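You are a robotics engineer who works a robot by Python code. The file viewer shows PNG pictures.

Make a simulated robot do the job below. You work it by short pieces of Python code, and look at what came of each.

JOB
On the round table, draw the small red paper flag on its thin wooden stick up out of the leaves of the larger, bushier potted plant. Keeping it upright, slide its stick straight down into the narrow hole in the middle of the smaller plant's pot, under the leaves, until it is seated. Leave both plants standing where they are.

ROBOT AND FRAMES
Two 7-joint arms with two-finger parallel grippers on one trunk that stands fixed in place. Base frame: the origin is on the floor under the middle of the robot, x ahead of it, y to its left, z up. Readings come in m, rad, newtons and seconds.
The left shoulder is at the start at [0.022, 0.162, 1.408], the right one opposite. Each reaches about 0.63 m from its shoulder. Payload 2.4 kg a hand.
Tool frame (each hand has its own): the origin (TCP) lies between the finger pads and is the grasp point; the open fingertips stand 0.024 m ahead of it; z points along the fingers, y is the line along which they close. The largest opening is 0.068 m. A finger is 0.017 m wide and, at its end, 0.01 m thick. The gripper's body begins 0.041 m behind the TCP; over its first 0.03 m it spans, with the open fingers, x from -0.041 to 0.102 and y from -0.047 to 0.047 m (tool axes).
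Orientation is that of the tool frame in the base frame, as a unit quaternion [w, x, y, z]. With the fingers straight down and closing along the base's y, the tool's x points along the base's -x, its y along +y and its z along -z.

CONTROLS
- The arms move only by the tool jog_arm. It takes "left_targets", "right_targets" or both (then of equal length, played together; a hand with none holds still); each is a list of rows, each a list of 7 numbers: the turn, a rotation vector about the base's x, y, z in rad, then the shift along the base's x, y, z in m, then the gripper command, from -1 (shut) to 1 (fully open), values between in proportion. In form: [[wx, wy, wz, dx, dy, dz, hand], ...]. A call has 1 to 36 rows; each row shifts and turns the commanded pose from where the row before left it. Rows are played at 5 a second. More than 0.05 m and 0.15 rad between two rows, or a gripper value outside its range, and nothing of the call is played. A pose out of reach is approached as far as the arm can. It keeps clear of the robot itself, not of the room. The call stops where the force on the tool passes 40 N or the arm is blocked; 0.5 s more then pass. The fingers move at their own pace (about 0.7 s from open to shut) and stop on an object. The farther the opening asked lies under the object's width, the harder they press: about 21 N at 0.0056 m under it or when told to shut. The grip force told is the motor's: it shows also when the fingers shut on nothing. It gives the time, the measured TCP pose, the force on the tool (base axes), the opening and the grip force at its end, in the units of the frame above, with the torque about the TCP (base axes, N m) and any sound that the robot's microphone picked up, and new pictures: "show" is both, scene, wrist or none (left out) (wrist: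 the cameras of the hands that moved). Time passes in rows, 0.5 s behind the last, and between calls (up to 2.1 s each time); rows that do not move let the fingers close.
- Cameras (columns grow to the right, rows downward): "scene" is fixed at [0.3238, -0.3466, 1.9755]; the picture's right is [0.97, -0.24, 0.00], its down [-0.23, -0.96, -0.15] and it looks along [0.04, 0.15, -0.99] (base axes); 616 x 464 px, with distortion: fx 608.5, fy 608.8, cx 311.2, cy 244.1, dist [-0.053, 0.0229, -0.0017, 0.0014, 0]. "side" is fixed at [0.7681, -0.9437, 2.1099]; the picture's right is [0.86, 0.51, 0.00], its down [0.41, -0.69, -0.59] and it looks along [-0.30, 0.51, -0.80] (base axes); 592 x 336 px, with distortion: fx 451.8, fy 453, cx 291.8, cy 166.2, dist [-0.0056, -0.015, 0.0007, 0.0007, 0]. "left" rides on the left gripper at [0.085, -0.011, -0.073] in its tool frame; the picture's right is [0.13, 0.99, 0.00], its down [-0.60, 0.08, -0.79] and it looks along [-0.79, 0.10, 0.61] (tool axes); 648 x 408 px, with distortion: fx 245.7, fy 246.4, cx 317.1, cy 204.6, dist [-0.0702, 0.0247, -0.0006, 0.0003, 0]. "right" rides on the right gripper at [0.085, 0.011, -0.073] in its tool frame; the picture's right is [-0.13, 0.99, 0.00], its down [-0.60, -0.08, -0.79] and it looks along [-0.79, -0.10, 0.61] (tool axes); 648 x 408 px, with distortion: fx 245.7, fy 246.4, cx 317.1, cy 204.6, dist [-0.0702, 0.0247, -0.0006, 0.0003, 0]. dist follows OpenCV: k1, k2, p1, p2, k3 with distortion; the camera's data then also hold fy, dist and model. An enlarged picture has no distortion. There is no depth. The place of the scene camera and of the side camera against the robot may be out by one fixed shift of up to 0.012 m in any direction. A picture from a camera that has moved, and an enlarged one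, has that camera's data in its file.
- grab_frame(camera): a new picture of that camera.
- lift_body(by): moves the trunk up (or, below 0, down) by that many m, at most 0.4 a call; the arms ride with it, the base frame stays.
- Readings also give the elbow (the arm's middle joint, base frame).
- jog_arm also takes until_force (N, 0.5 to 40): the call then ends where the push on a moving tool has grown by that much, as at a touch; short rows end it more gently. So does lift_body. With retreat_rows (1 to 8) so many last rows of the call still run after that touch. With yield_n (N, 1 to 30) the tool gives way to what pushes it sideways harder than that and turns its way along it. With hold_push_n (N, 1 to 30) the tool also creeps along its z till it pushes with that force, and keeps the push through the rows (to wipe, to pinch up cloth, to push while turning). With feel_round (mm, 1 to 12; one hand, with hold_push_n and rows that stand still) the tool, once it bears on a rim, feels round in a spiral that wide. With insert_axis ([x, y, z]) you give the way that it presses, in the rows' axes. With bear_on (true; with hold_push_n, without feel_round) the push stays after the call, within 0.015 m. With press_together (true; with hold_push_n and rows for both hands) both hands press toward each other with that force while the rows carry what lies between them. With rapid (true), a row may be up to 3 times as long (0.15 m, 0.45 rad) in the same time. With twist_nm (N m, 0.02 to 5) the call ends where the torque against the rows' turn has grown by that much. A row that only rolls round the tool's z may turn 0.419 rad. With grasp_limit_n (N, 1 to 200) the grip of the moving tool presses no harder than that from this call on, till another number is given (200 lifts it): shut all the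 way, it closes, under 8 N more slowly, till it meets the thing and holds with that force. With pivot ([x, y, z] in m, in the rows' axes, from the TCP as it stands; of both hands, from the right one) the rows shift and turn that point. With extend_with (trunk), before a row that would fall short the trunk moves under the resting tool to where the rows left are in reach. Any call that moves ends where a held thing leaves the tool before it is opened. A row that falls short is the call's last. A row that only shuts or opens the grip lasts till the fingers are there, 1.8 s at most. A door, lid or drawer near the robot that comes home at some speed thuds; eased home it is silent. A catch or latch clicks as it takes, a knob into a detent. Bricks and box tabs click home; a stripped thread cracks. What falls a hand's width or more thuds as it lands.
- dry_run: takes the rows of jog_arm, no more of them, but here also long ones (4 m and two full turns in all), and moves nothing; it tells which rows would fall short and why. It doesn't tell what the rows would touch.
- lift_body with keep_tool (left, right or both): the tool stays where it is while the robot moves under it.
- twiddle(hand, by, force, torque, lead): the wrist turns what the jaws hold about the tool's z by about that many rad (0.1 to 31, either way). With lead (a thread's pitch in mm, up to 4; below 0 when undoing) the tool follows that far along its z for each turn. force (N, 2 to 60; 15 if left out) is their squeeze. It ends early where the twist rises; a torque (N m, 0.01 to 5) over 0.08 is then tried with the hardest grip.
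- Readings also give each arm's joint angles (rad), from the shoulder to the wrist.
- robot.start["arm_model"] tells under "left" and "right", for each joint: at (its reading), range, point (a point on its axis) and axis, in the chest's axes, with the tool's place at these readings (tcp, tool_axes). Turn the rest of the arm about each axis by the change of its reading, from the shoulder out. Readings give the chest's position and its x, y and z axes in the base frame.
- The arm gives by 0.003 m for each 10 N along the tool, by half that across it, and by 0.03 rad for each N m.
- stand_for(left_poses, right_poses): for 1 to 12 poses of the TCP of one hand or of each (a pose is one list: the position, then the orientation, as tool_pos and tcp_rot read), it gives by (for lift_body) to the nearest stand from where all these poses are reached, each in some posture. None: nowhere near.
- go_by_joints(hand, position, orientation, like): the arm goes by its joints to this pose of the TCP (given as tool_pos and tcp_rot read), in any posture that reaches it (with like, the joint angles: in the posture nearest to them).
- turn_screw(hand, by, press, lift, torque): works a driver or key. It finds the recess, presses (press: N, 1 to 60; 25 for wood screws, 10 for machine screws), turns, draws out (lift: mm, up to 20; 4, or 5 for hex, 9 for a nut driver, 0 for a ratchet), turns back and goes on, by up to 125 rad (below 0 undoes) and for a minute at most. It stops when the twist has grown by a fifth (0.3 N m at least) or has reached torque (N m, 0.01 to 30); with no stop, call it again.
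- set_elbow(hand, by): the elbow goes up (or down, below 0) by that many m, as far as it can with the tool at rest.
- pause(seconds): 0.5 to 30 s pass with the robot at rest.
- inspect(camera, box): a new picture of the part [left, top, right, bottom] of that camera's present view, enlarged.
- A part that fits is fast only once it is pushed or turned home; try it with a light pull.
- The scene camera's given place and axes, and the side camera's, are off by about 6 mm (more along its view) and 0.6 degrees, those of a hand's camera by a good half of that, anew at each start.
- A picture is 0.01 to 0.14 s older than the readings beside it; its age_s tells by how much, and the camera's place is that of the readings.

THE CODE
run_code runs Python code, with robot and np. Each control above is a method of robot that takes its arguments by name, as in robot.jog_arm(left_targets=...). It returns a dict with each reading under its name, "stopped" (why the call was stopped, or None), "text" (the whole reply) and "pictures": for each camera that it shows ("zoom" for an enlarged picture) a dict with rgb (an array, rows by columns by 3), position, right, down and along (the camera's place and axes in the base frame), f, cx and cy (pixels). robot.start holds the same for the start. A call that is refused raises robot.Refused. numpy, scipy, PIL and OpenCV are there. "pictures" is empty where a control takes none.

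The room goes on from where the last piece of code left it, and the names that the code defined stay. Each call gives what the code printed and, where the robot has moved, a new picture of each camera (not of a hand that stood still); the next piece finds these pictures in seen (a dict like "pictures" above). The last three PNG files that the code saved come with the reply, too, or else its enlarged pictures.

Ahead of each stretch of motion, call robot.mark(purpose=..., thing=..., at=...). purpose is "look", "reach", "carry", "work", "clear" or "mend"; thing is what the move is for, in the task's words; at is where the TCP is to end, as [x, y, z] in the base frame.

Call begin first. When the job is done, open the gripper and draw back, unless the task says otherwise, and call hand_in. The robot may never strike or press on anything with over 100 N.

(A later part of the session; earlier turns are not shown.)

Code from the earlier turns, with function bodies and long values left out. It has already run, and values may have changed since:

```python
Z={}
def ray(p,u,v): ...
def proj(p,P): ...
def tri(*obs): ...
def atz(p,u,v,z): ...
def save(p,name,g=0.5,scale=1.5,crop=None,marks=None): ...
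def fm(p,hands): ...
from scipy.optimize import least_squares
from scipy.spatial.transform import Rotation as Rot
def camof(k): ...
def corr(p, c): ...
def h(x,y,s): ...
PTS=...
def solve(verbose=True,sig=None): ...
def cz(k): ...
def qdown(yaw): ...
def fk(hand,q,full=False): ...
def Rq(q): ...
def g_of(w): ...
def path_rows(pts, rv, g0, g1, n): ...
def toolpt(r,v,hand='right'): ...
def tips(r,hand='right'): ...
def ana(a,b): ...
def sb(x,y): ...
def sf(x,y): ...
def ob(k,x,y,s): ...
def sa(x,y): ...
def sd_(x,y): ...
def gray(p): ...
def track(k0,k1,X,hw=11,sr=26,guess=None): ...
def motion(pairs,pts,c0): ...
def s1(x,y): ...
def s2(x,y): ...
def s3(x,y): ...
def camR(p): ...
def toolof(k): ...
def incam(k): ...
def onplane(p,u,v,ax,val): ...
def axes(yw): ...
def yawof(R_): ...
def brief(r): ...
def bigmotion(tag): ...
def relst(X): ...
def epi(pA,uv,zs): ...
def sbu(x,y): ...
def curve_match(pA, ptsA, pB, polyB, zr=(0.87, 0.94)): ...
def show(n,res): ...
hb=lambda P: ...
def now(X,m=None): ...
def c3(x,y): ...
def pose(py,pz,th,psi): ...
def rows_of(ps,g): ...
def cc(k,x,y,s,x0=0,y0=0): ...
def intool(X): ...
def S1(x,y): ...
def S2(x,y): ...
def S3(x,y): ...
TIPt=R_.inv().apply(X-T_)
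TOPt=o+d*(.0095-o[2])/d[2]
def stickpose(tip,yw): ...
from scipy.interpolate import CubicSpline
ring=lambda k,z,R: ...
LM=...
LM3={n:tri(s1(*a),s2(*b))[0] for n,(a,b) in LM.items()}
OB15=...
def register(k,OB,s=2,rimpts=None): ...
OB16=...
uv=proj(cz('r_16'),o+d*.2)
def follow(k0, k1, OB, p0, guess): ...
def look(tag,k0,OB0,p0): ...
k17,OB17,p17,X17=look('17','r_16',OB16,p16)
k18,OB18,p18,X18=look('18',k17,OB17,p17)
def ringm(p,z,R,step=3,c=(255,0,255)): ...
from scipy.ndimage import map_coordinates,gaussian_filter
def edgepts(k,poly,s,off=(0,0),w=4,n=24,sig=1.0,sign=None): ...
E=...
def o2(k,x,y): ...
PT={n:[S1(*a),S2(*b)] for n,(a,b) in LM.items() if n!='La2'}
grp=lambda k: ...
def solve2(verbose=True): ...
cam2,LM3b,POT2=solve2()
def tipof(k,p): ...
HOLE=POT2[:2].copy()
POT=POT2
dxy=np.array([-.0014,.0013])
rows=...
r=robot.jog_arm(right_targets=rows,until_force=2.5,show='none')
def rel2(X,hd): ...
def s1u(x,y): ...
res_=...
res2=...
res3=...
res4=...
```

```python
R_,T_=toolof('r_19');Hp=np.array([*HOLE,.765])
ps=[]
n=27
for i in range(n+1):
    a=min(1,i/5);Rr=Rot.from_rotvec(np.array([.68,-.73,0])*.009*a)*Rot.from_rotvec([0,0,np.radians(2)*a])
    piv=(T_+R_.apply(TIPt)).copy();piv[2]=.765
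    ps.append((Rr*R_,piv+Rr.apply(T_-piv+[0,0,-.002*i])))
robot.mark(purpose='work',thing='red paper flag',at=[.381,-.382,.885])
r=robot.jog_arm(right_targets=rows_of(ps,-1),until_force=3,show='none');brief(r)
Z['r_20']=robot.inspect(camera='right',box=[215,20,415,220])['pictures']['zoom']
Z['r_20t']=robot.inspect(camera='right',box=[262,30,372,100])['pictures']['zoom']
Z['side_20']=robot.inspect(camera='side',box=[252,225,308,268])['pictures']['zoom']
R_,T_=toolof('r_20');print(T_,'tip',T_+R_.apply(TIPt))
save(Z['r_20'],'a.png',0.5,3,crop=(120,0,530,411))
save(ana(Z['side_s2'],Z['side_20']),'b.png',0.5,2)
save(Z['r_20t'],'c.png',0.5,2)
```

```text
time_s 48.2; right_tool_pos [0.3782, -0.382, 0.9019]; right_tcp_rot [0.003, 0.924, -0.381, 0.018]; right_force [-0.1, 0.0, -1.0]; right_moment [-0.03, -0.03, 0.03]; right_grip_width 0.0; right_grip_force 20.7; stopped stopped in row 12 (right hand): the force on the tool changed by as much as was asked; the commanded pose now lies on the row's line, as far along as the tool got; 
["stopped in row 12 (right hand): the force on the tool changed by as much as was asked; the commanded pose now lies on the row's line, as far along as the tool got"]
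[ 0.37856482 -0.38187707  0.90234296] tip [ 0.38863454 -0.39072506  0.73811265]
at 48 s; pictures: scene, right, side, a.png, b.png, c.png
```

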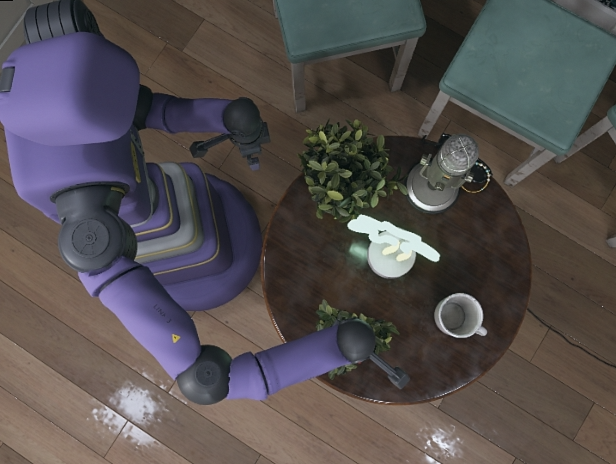

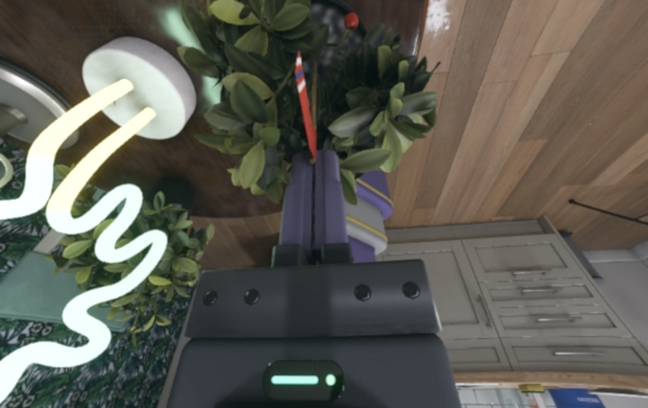

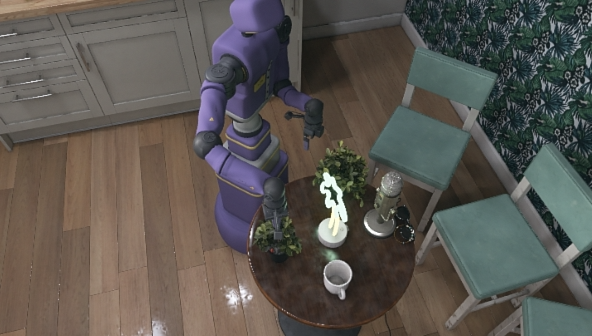

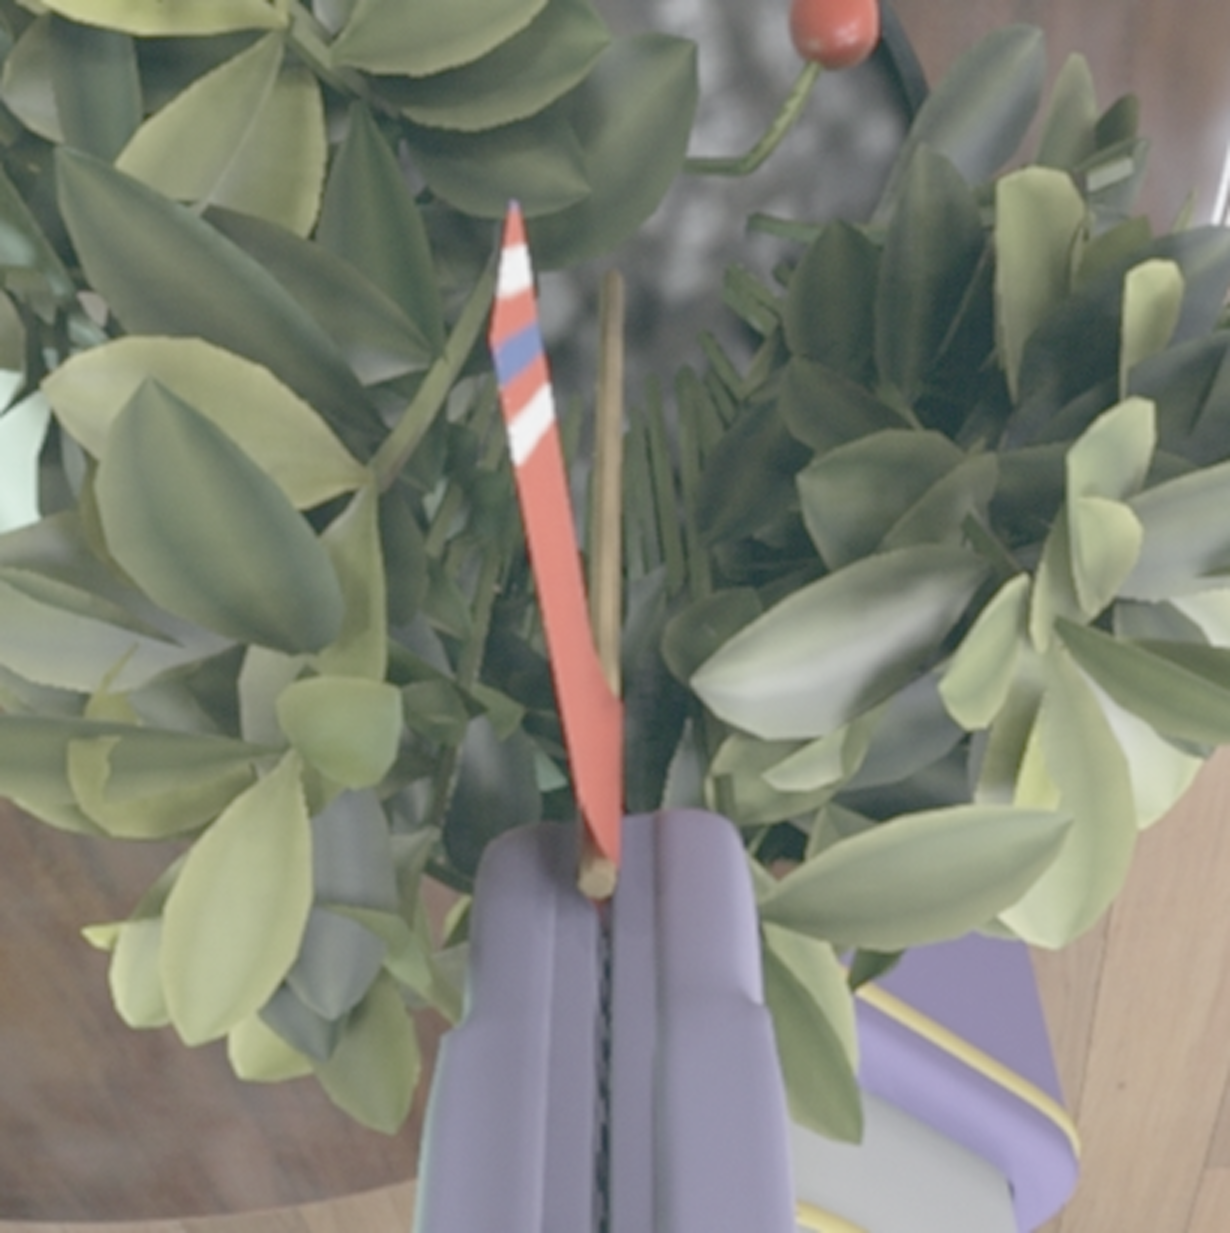

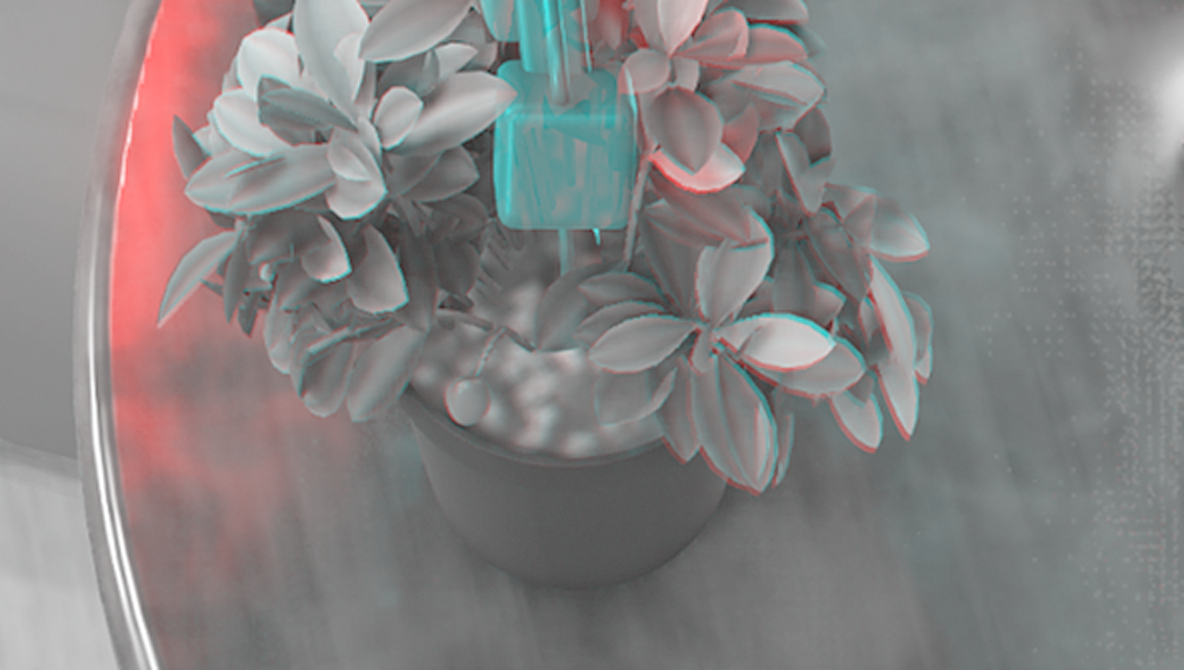

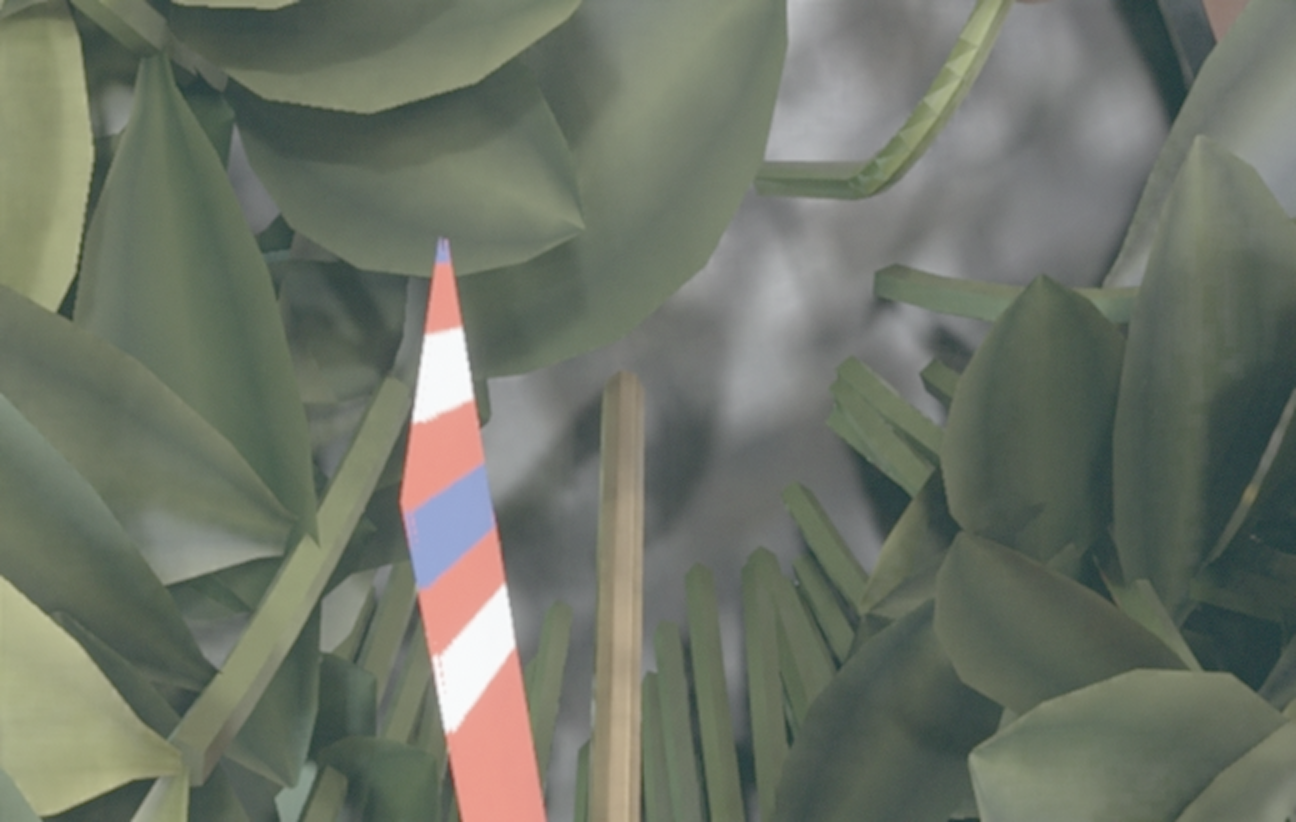

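```python
def c20(x,y): u,v=h(x,y,3);return ((u+120+.5)*2-.5,(v+.5)*2-.5)
OB20={n:c20(*a) for n,a in{'Rbright':(195,1046),'Fgray':(693,684),'Fbig':(1053,946),'berry':(834,22),'dklow':(695,43),'dk2':(590,190),'Rbig':(153,378),'Qpale':(150,1027)}.items()}
p20,X20=register('r_20',OB20)
R_,T_=toolof('r_20');q=cz('r_20')
def pl2tool(X):
    c=camR(p20).inv().apply(X-p20['position']);Xw=q['position']+camR(q).apply(c);return np.round(R_.inv().apply(Xw-T_)*1000-[0,.7,0],1).tolist()
print('olive',[pl2tool(X) for d,X in res_]);print('L',[pl2tool(X) for d,X in res4]);print('Fgray',[pl2tool(X) for d,X in res2]);print('hole',pl2tool(np.array([*HOLE,.78])),'tip',TIPt)
Z['r_20f']=robot.inspect(camera='right',box=[255,140,365,215])['pictures']['zoom']
q2=dict(cz('r_20f'))
for a in('position','right','down','along'): q2[a]=p20[a]
save(Z['r_20f'],'a.png',0.5,2,marks=[proj(q2,X) for d,X in res_])
Z['l_now']=robot.grab_frame(camera='left')['pictures']['left']
Z['side_20w']=robot.inspect(camera='side',box=[245,195,315,245])['pictures']['zoom']
save(Z['side_20w'],'b.png',0.6,2)
```

```text
res mm {'Rbright': [-0.3, -0.1], 'Fgray': [0.1, -0.2], 'Fbig': [-0.4, 0.3], 'berry': [0.0, -0.3], 'dklow': [0.3, 0.1], 'dk2': [-0.0, 0.0], 'Rbig': [0.3, 0.2], 'Qpale': [-1.8, -0.1]} []
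x [-0.001  -0.0001  0.0001  0.0002 -0.0006  0.005 ]
tip by arm [ 0.3886 -0.3907  0.7381] by plant [ 0.389  -0.3905  0.7379] off hole mm [-0.4 -0.3]
olive [[11.8, -14.8, 9.2], [7.5, -14.3, 9.5], [3.1, -15.0, 20.4], [-2.6, -17.8, 16.2], [-6.2, -21.4, 22.1]]
L [[-7.6, 10.5, -4.2], [-11.6, 8.7, 60.2], [-16.9, 10.8, 17.0], [-20.2, 14.8, 12.8]]
Fgray [[16.1, 8.7, 26.2], [12.2, 10.6, 28.5], [8.5, 14.9, 30.4], [5.8, 19.3, 33.2]]
hole [8.9, -0.5, 122.6] tip [0.00731121 0.00102225 0.164611  ]
at 48 s; pictures: a.png, b.png
```

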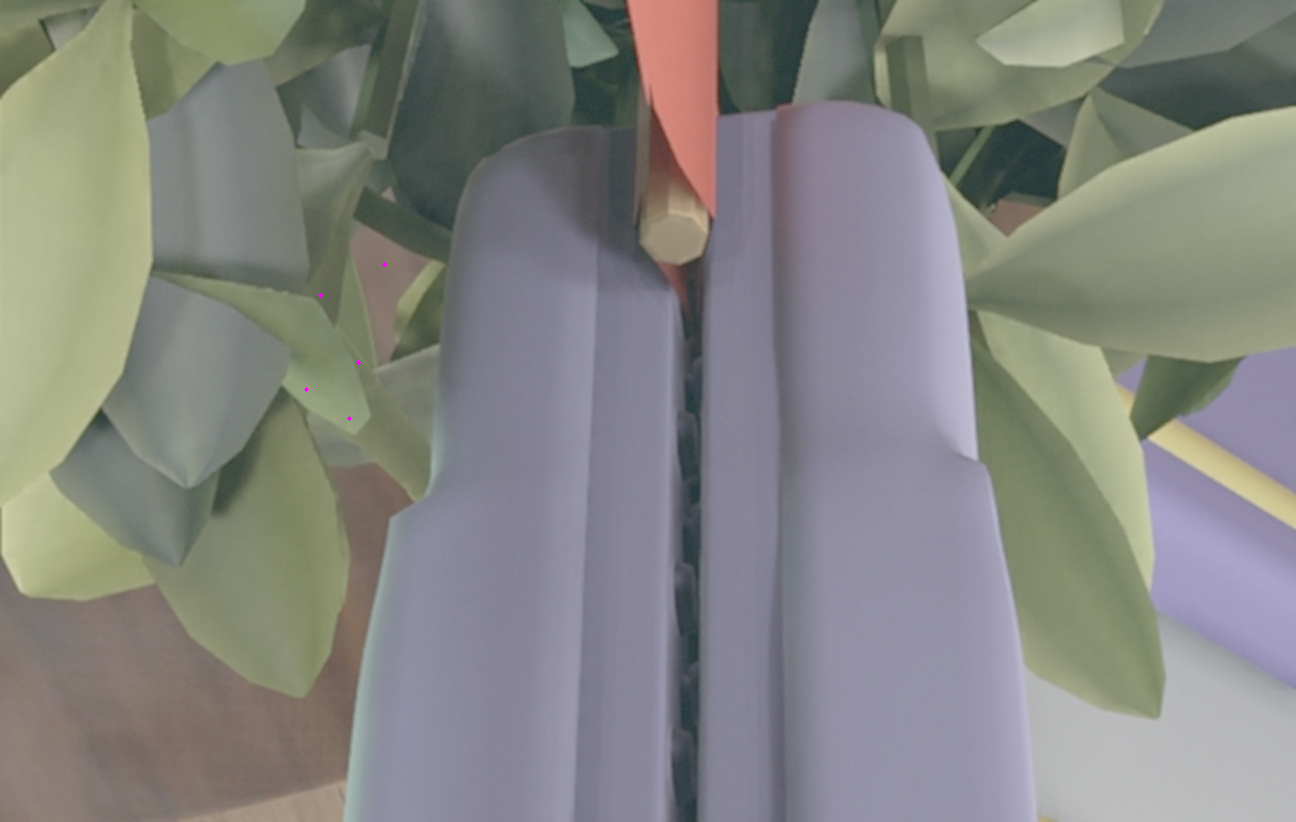

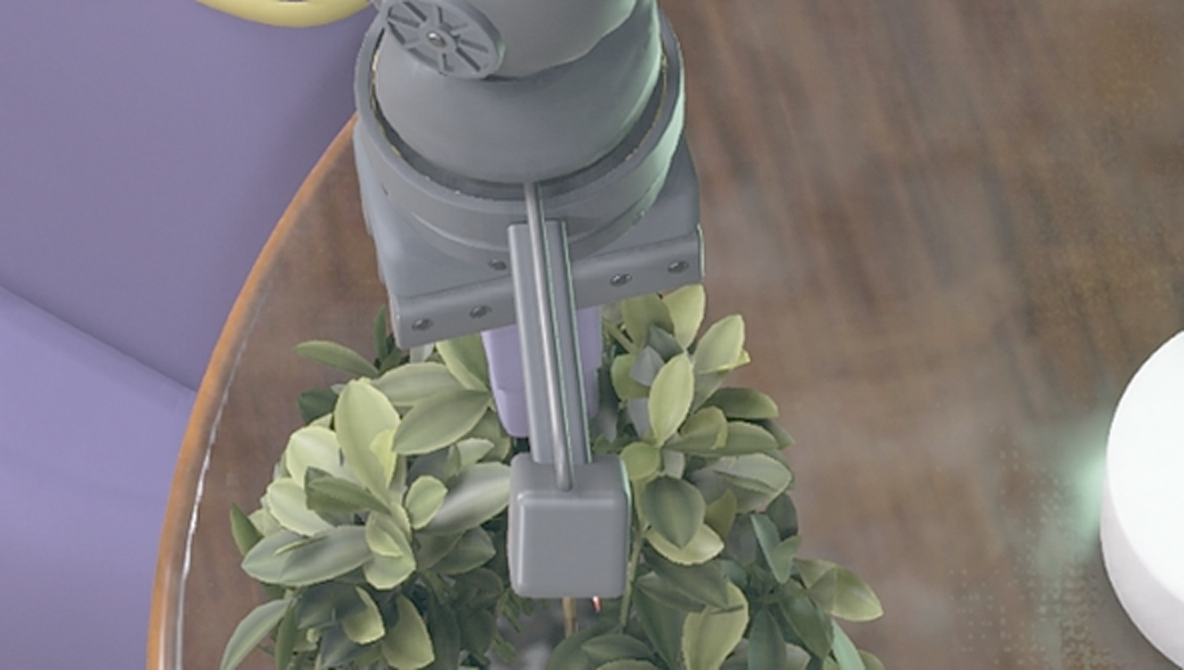

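```python
X,e=tri((cam2['r_15'],*h(772,420,2)),(cam2['r_16'],*h(772,718,2)),(cam2['side_sm2'],*S2(540,598)[1:]),(cam2['sc_sm'],*S1(543,735)[1:]));print('fork',X,e,pl2tool(X),rel2(X,135),proj(q2,X)*2)
FORK=X
X,e=tri((cam2['r_15'],*h(858,573,2)),(cam2['side_sm2'],*S2(432,415)[1:]),(cam2['sc_sm'],*S1(402,738)[1:]));print('leaf tip',X,e,pl2tool(X),proj(q2,X)*2)
X,e=tri((cam2['r_15'],*h(985,285,2)),(cam2['side_sm2'],*S2(348,708)[1:]),(cam2['sc_sm'],*S1(512,1012)[1:]));print('long tip',X,e,pl2tool(X))
# the leaf's edge nearest the axis
rs=curve_match(cam2['sc_sm'],[s1u(*a) for a in[(535,720),(510,695),(465,688),(420,705)]],cam2['r_15'],hb([(772,425),(770,480),(785,530),(815,568),(858,573)]),zr=(.86,.91));print([(pl2tool(X),round(float(d),1)) for d,X in rs])
save(Z['r_20f'],'a.png',0.5,3,crop=(330,0,648,400),marks=[proj(q2,FORK)]+[(*proj(q2,X),(0,255,255)) for d,X in rs])
save(Z['side_20w'],'b.png',0.6,6,crop=(190,130,350,280),marks=[proj(cz('side_20w'),FORK)])
```

```text
fork [ 0.3676 -0.3846  0.8775] [0.0002, 0.0004, 0.0003, 0.0003] [-6.9, 10.2, 24.3] [19.4, -11.5, 0.877] [935.18178411 303.4556432 ]
leaf tip [ 0.3517 -0.3814  0.9006] [0.0026, 0.0021, 0.0006] [-19.5, 19.1, 0.7] [1165.27729064  825.41966198]
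long tip [ 0.3571 -0.4125  0.8834] [0.0002, 0.0, 0.0002] [5.7, 37.3, 18.7]
[([-8.6, 9.6, 19.8], 0.0), ([-12.3, 8.7, 21.1], 1.2), ([-16.9, 10.7, 15.5], 0.2), ([-20.1, 14.8, 11.3], 0.5)]
at 48 s; pictures: a.png, b.png
```

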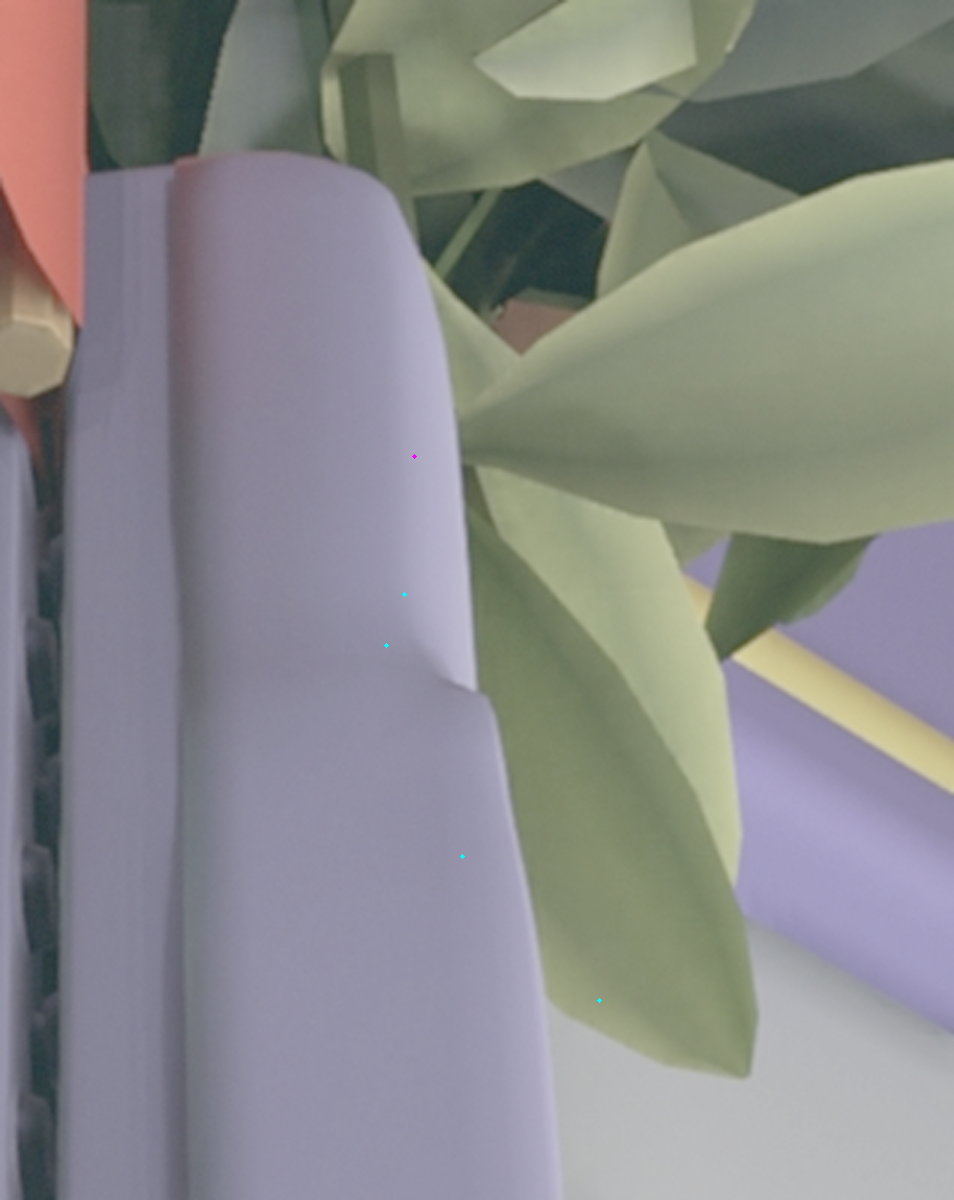

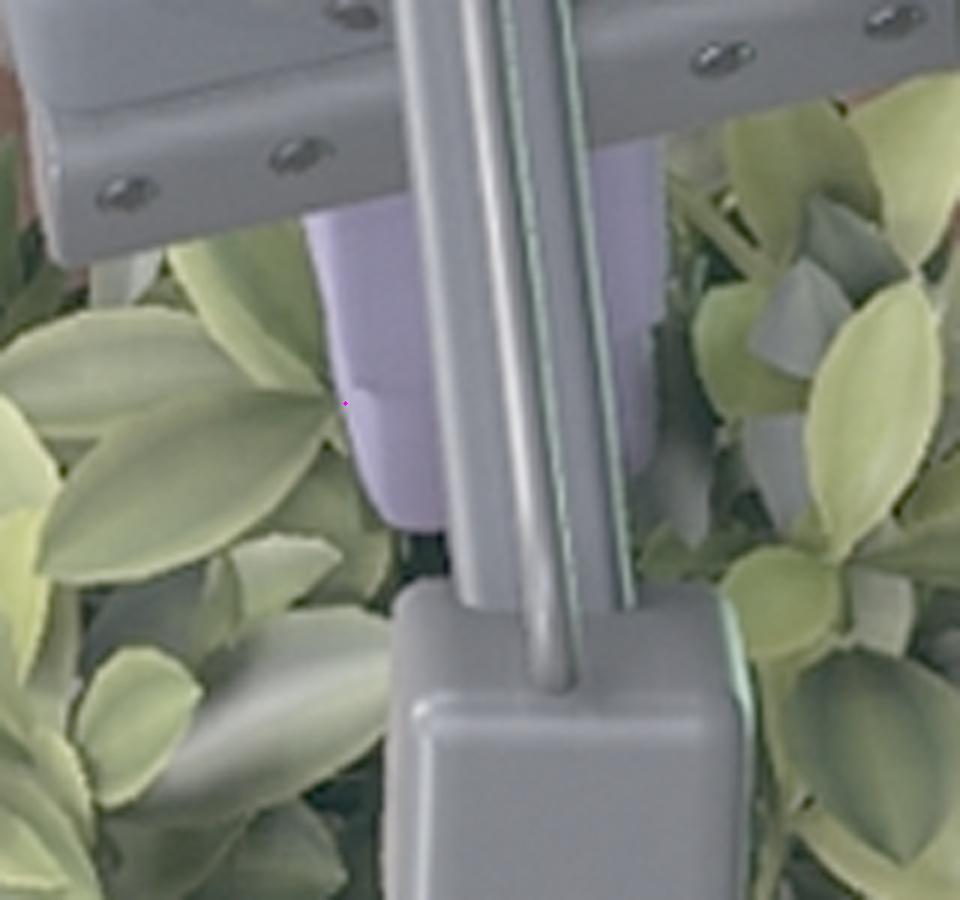

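```python
R_,T_=toolof('r_20');top=T_+R_.apply(TOPt);tip=T_+R_.apply(TIPt);a_=(top-tip)/np.linalg.norm(top-tip)
side=np.array([-.80,-.60,0])
def pz(psi,dz,b):
    Rr=Rot.from_rotvec(a_*np.radians(psi));return Rr*R_,top+Rr.apply(T_-top)+[0,0,dz*1e-3]+side*b*1e-3
seq=[(0,0,0),(-3,.8,0),(-7,.8,.1),(-10.5,0,.3),(-12,-1.5,.4)]+[(-12,-1.5-1.8*i,.4) for i in range(1,15)]
r=robot.jog_arm(right_targets=rows_of([pz(*s) for s in seq],-1),until_force=3,show='none');brief(r)
Z['r_21']=robot.inspect(camera='right',box=[215,20,415,220])['pictures']['zoom']
Z['r_21f']=robot.inspect(camera='right',box=[250,140,370,225])['pictures']['zoom']
Z['side_21']=robot.inspect(camera='side',box=[252,225,308,268])['pictures']['zoom']
R_,T_=toolof('r_21');print(T_,'tip',T_+R_.apply(TIPt))
save(Z['r_21'],'a.png',0.5,3,crop=(120,0,530,411))
save(ana(Z['side_s2'],Z['side_21']),'b.png',0.5,2)
save(Z['r_21f'],'c.png',0.5,2)
```

```text
time_s 49.9; right_tool_pos [0.3805, -0.3807, 0.9013]; right_tcp_rot [0.004, 0.879, -0.476, 0.017]; right_force [-0.1, -0.3, -0.4]; right_moment [0.01, -0.04, -0.02]; right_grip_width 0.0; right_grip_force 20.8; stopped stopped in row 6 (right hand): the force on the tool changed by as much as was asked; the commanded pose now lies on the row's line, as far along as the tool got; 
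["stopped in row 6 (right hand): the force on the tool changed by as much as was asked; the commanded pose now lies on the row's line, as far along as the tool got"]
[ 0.37897955 -0.38019296  0.90118247] tip [ 0.38678635 -0.39072856  0.7369286 ]
at 50 s; pictures: scene, right, side, a.png, b.png, c.png
```

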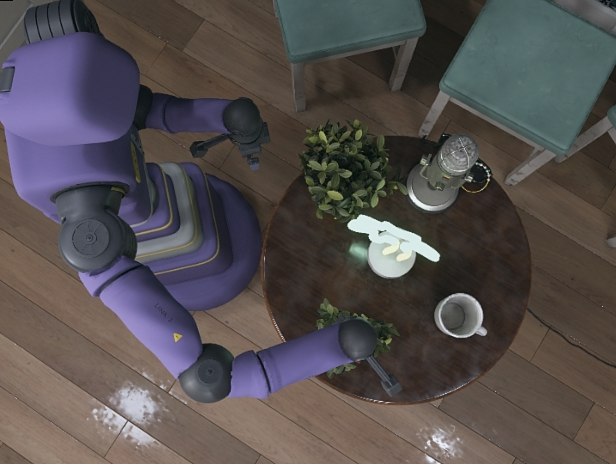

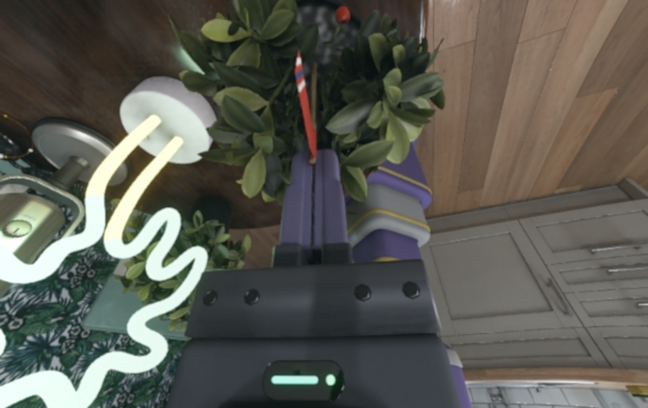

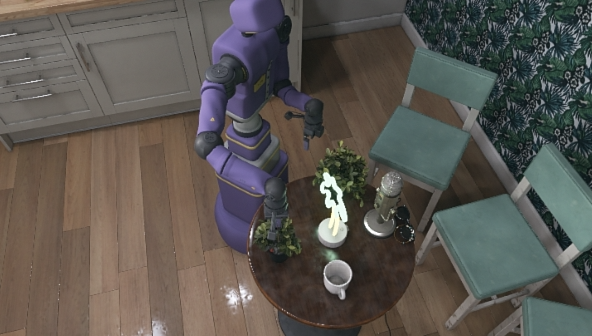

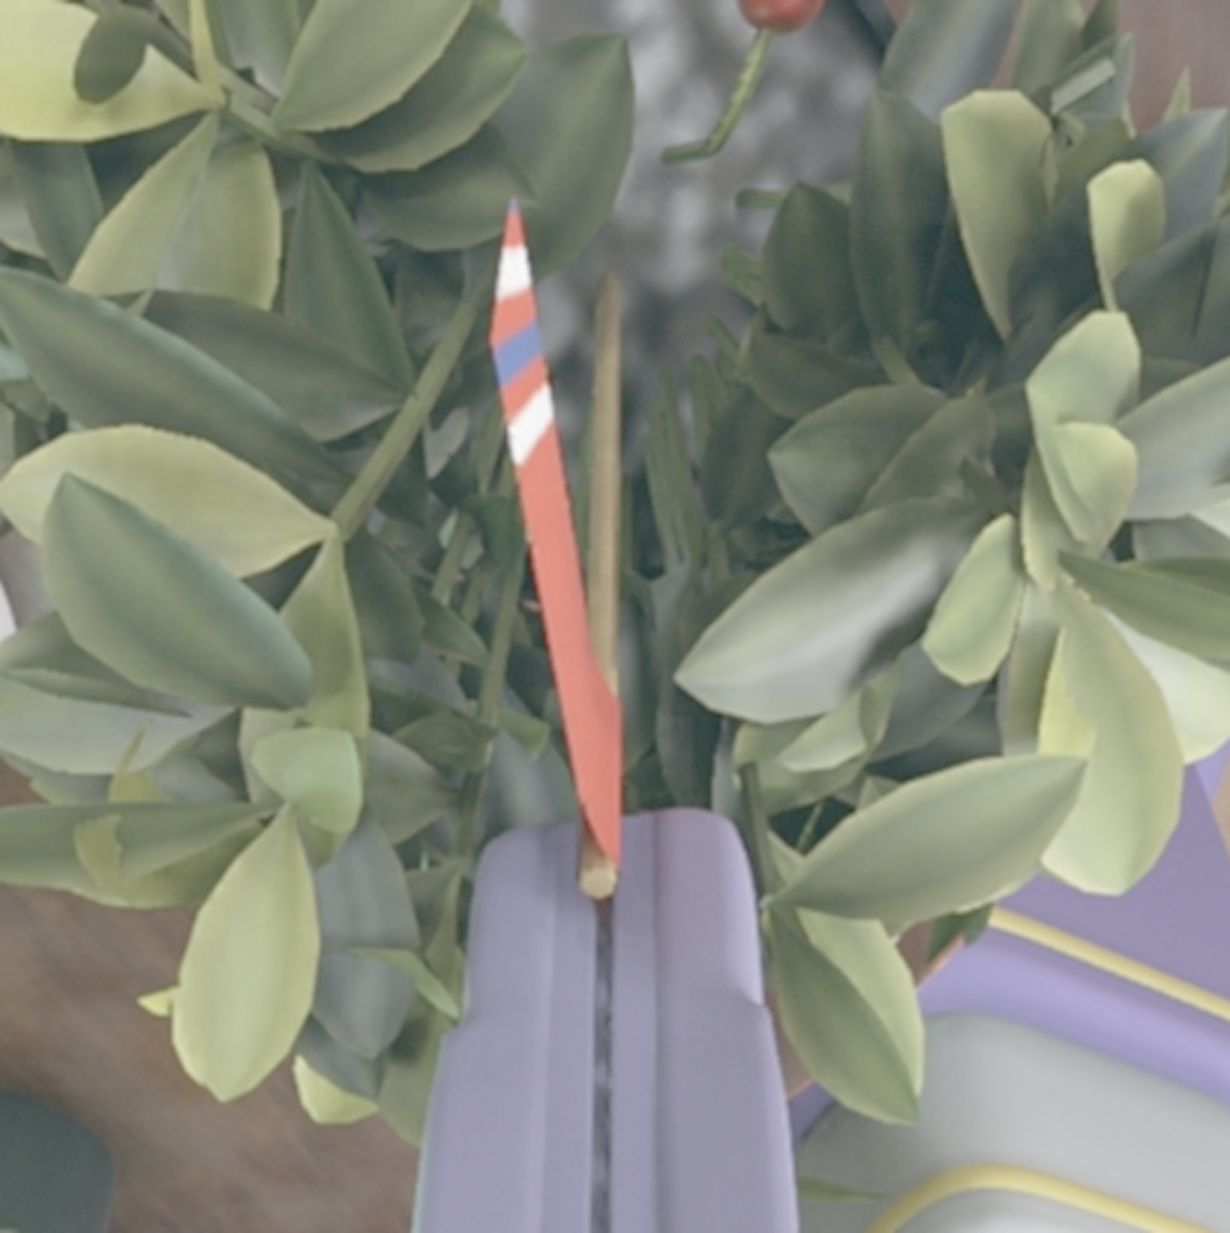

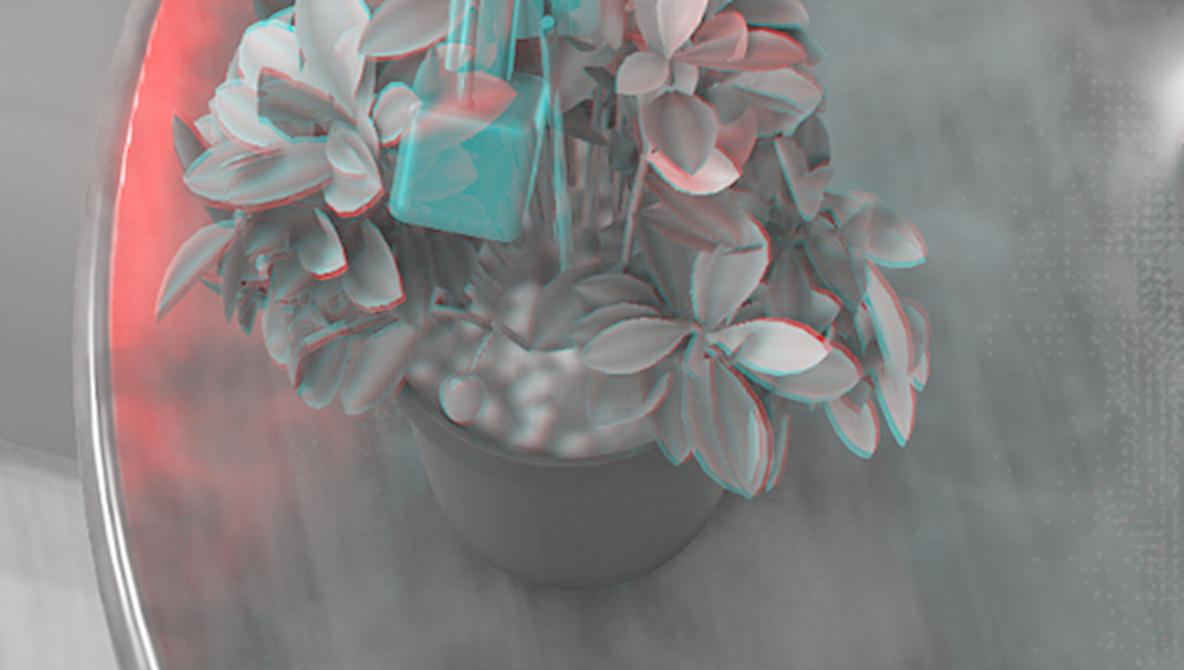

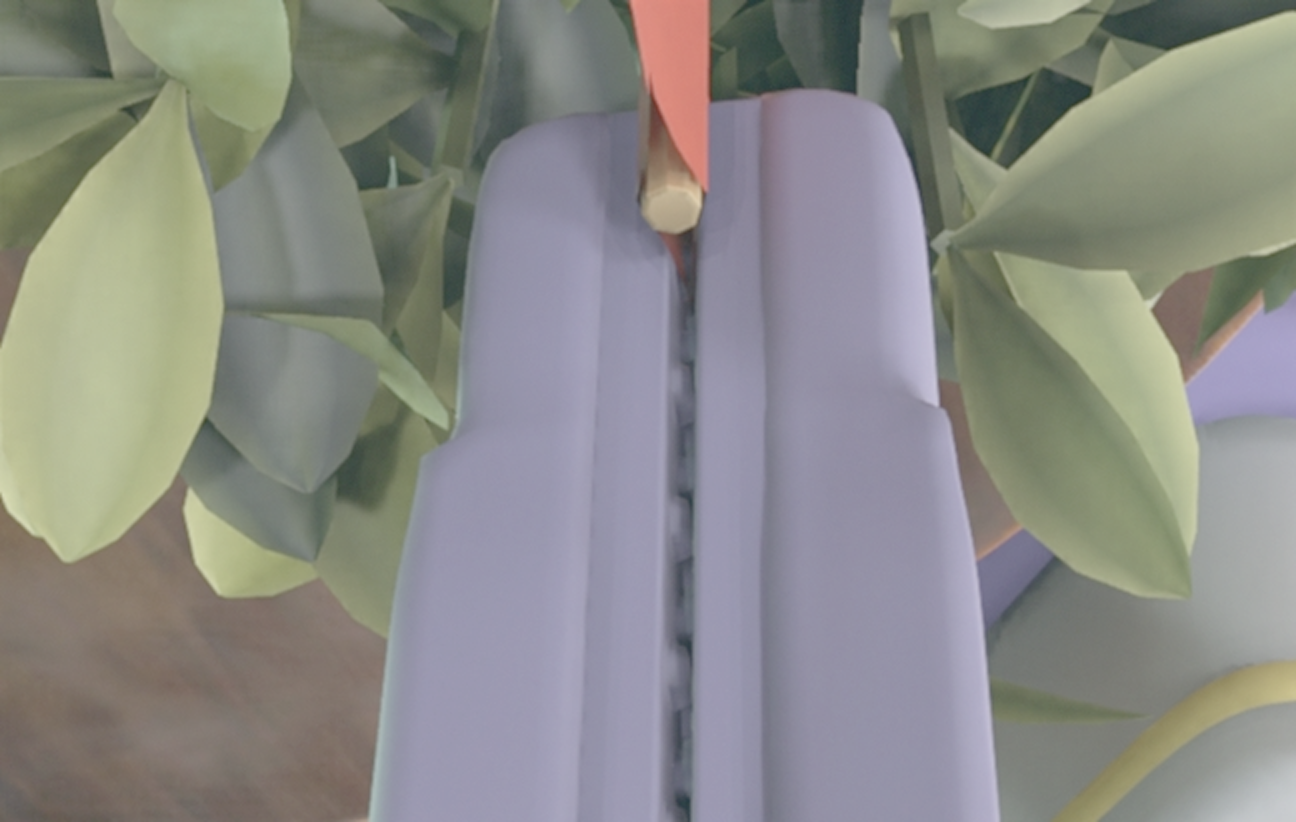

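```python
OB21={n:c20(*a) for n,a in{'Rbright':(222,1101),'Fgray':(676,679),'Fbig':(1115,893),'dklow':(624,37),'dk2':(535,198),'Rbig':(67,475),'Rnode':(287,803)}.items()}
LM3['fork']=FORK;OB21['fork']=c20(768,903)
p20,X21=register('r_21',OB21);R_,T_=toolof('r_21');q=cz('r_21')
print('olive',[pl2tool(X) for d,X in res_]);print('fork',pl2tool(FORK),[pl2tool(X) for d,X in rs]);print('Fgray',[pl2tool(X) for d,X in res2]);print('blue',[pl2tool(X) for d,X in res3]);print('hole',pl2tool(np.array([*HOLE,.78])),pl2tool(np.array([*HOLE,.737])))
Z['r_big']=robot.inspect(camera='right',box=[150,175,290,280])['pictures']['zoom']
Z['side_bigpot']=robot.inspect(camera='side',box=[315,175,371,215])['pictures']['zoom']
save(Z['r_big'],'a.png',0.45,2);save(Z['side_bigpot'],'b.png',0.45,2)
Z['l_big']=robot.inspect(camera='left',box=[90,200,330,400])['pictures']['zoom'];save(Z['l_big'],'c.png',0.45,2)
```

```text
res mm {'Rbright': [-0.0, -0.3], 'Fgray': [-0.2, -0.3], 'Fbig': [0.3, -0.2], 'dklow': [0.1, 0.0], 'dk2': [-0.1, 0.4], 'Rbig': [-0.3, 0.4], 'Rnode': [-0.1, 0.1], 'fork': [0.2, 0.1]} []
x [-0.0015 -0.0003 -0.0011  0.0001  0.0007 -0.0179]
tip by arm [ 0.3868 -0.3907  0.7369] by plant [ 0.3907 -0.39    0.7375] off hole mm [1.3 0.2]
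olive [[8.7, -15.2, 8.9], [4.6, -13.8, 9.2], [0.1, -13.6, 20.1], [-6.0, -15.3, 15.9], [-10.2, -18.1, 21.8]]
fork [-4.8, 13.1, 23.7] [[-6.7, 12.8, 19.2], [-10.5, 12.7, 20.5], [-14.6, 15.4, 14.8], [-16.9, 20.0, 10.6]]
Fgray [[17.4, 7.2, 25.7], [13.9, 9.9, 28.0], [11.1, 14.8, 29.8], [9.3, 19.6, 32.6]]
blue [[-8.0, -9.6, 48.2], [-14.1, -6.2, 41.9], [-20.5, -7.1, 51.2]]
hole [8.3, 0.4, 122.1] [6.7, 1.5, 165.1]
at 50 s; pictures: a.png, b.png, c.png
```

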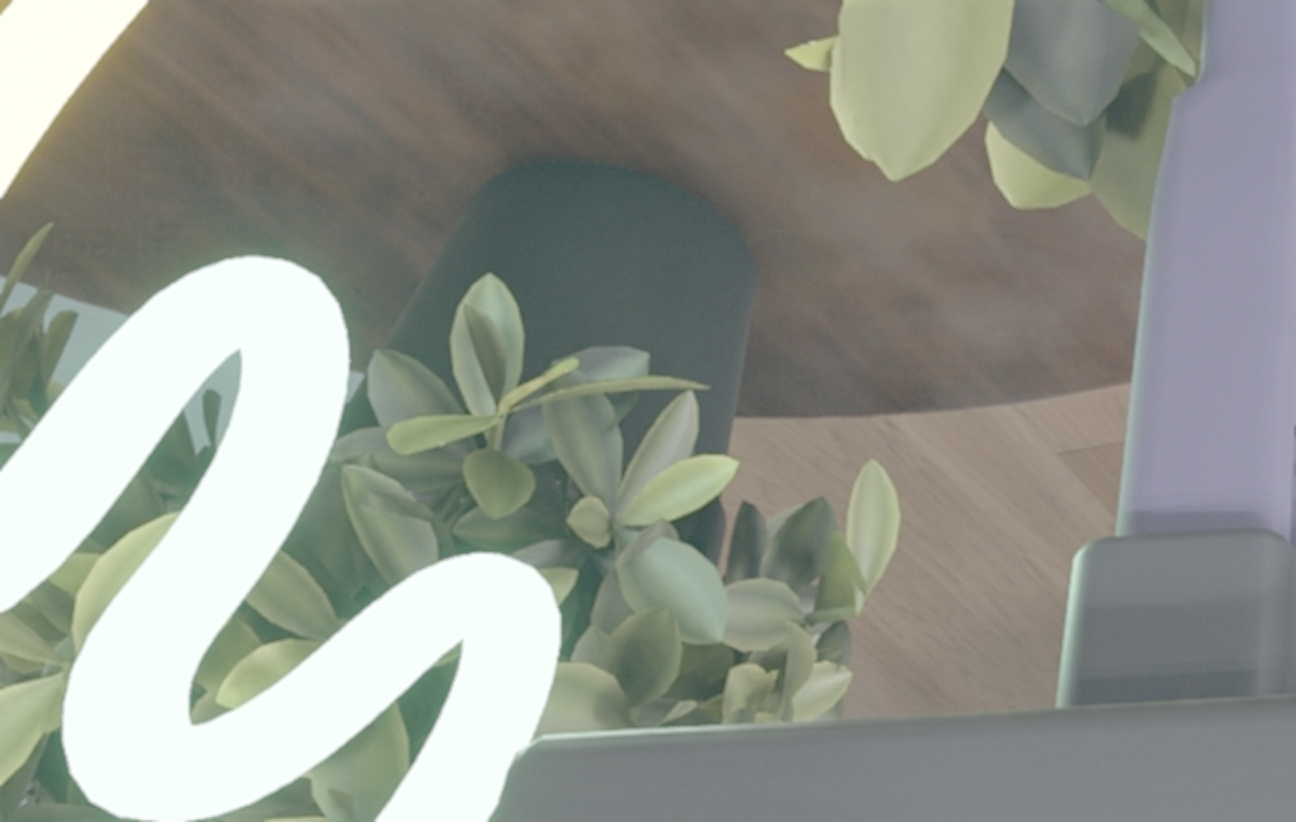

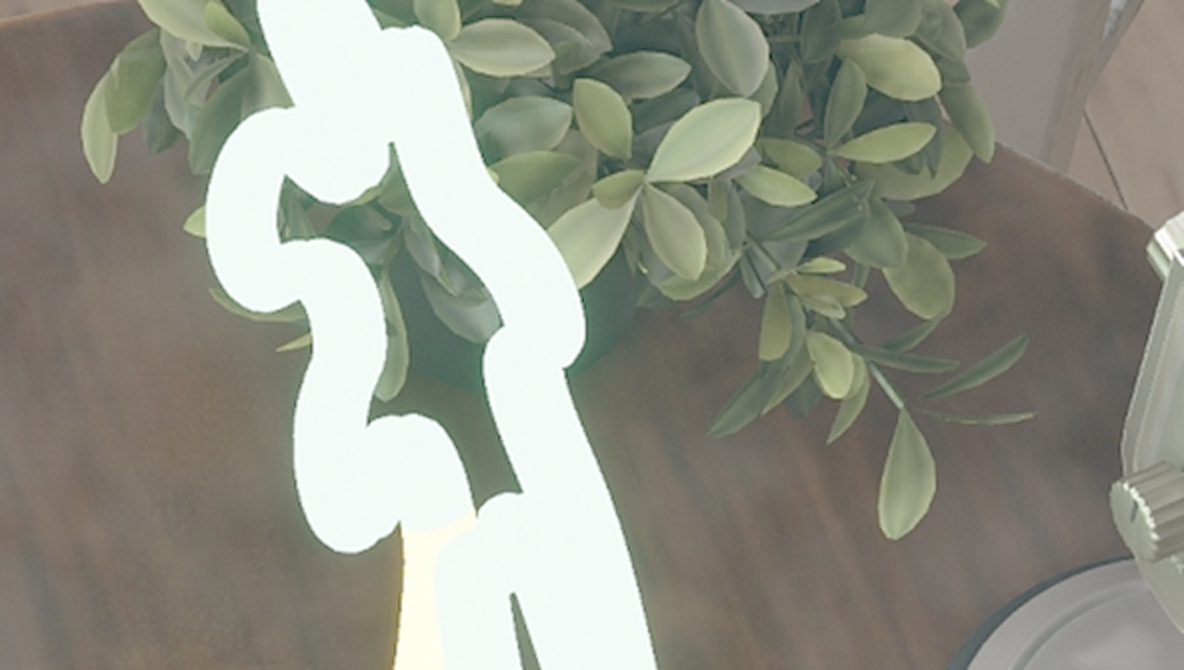

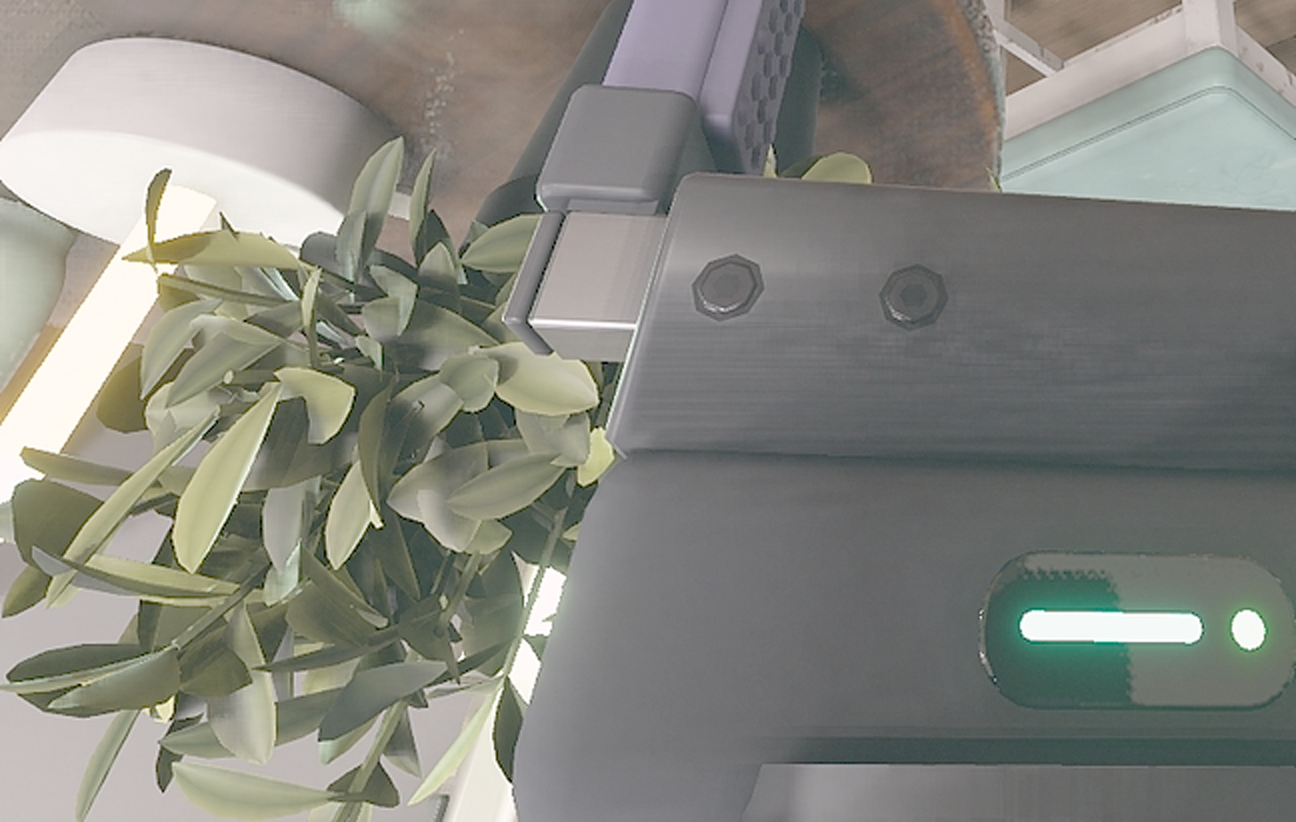

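```python
Q=np.array([atz(cz('r_big'),*h(*a,2),POT[4]) for a in[(490,180),(520,165),(570,160),(640,175),(700,208),(745,245)]]+[atz(cz('side_bigpot'),*h(*a,2),POT[4]) for a in[(420,372),(470,385),(590,358),(632,318)]])[:,:2]
so=least_squares(lambda x:np.hypot(*(Q-x[:2]).T)-x[2],[.44,-.06,.035]);print('big pot base',so.x,np.round(so.fun*1000,1))
robot.mark(purpose='clear',thing='red paper flag',at=[.38,-.381,1.0])
r=robot.jog_arm(right_targets=[[0,0,0,0,0,0,g_of(.0045)]],show='none');brief(r)
Z['r_22']=robot.inspect(camera='right',box=[215,20,415,220])['pictures']['zoom']
Z['side_22']=robot.inspect(camera='side',box=[252,225,308,268])['pictures']['zoom']
save(Z['r_22'],'a.png',0.5,3,crop=(120,0,530,411))
save(ana(Z['r_21'],Z['r_22']),'b.png',0.5,3,crop=(120,0,530,411))
save(ana(Z['side_21'],Z['side_22']),'c.png',0.5,2)
```

```text
big pot base [ 0.4392023  -0.06193774  0.03345588] [-0.4  0.7  1.2  0.6 -1.   0.4 -0.2 -0.9 -0.9  0.5]
time_s 50.6; right_tool_pos [0.3801, -0.3806, 0.9014]; right_tcp_rot [0.004, 0.879, -0.476, 0.017]; right_force [-0.8, -0.3, 0.9]; right_moment [0.02, 0.0, 0.0]; right_grip_width 0.0034; right_grip_force 0.1; stopped None; 
[]
at 51 s; pictures: scene, right, side, a.png, b.png, c.png
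```

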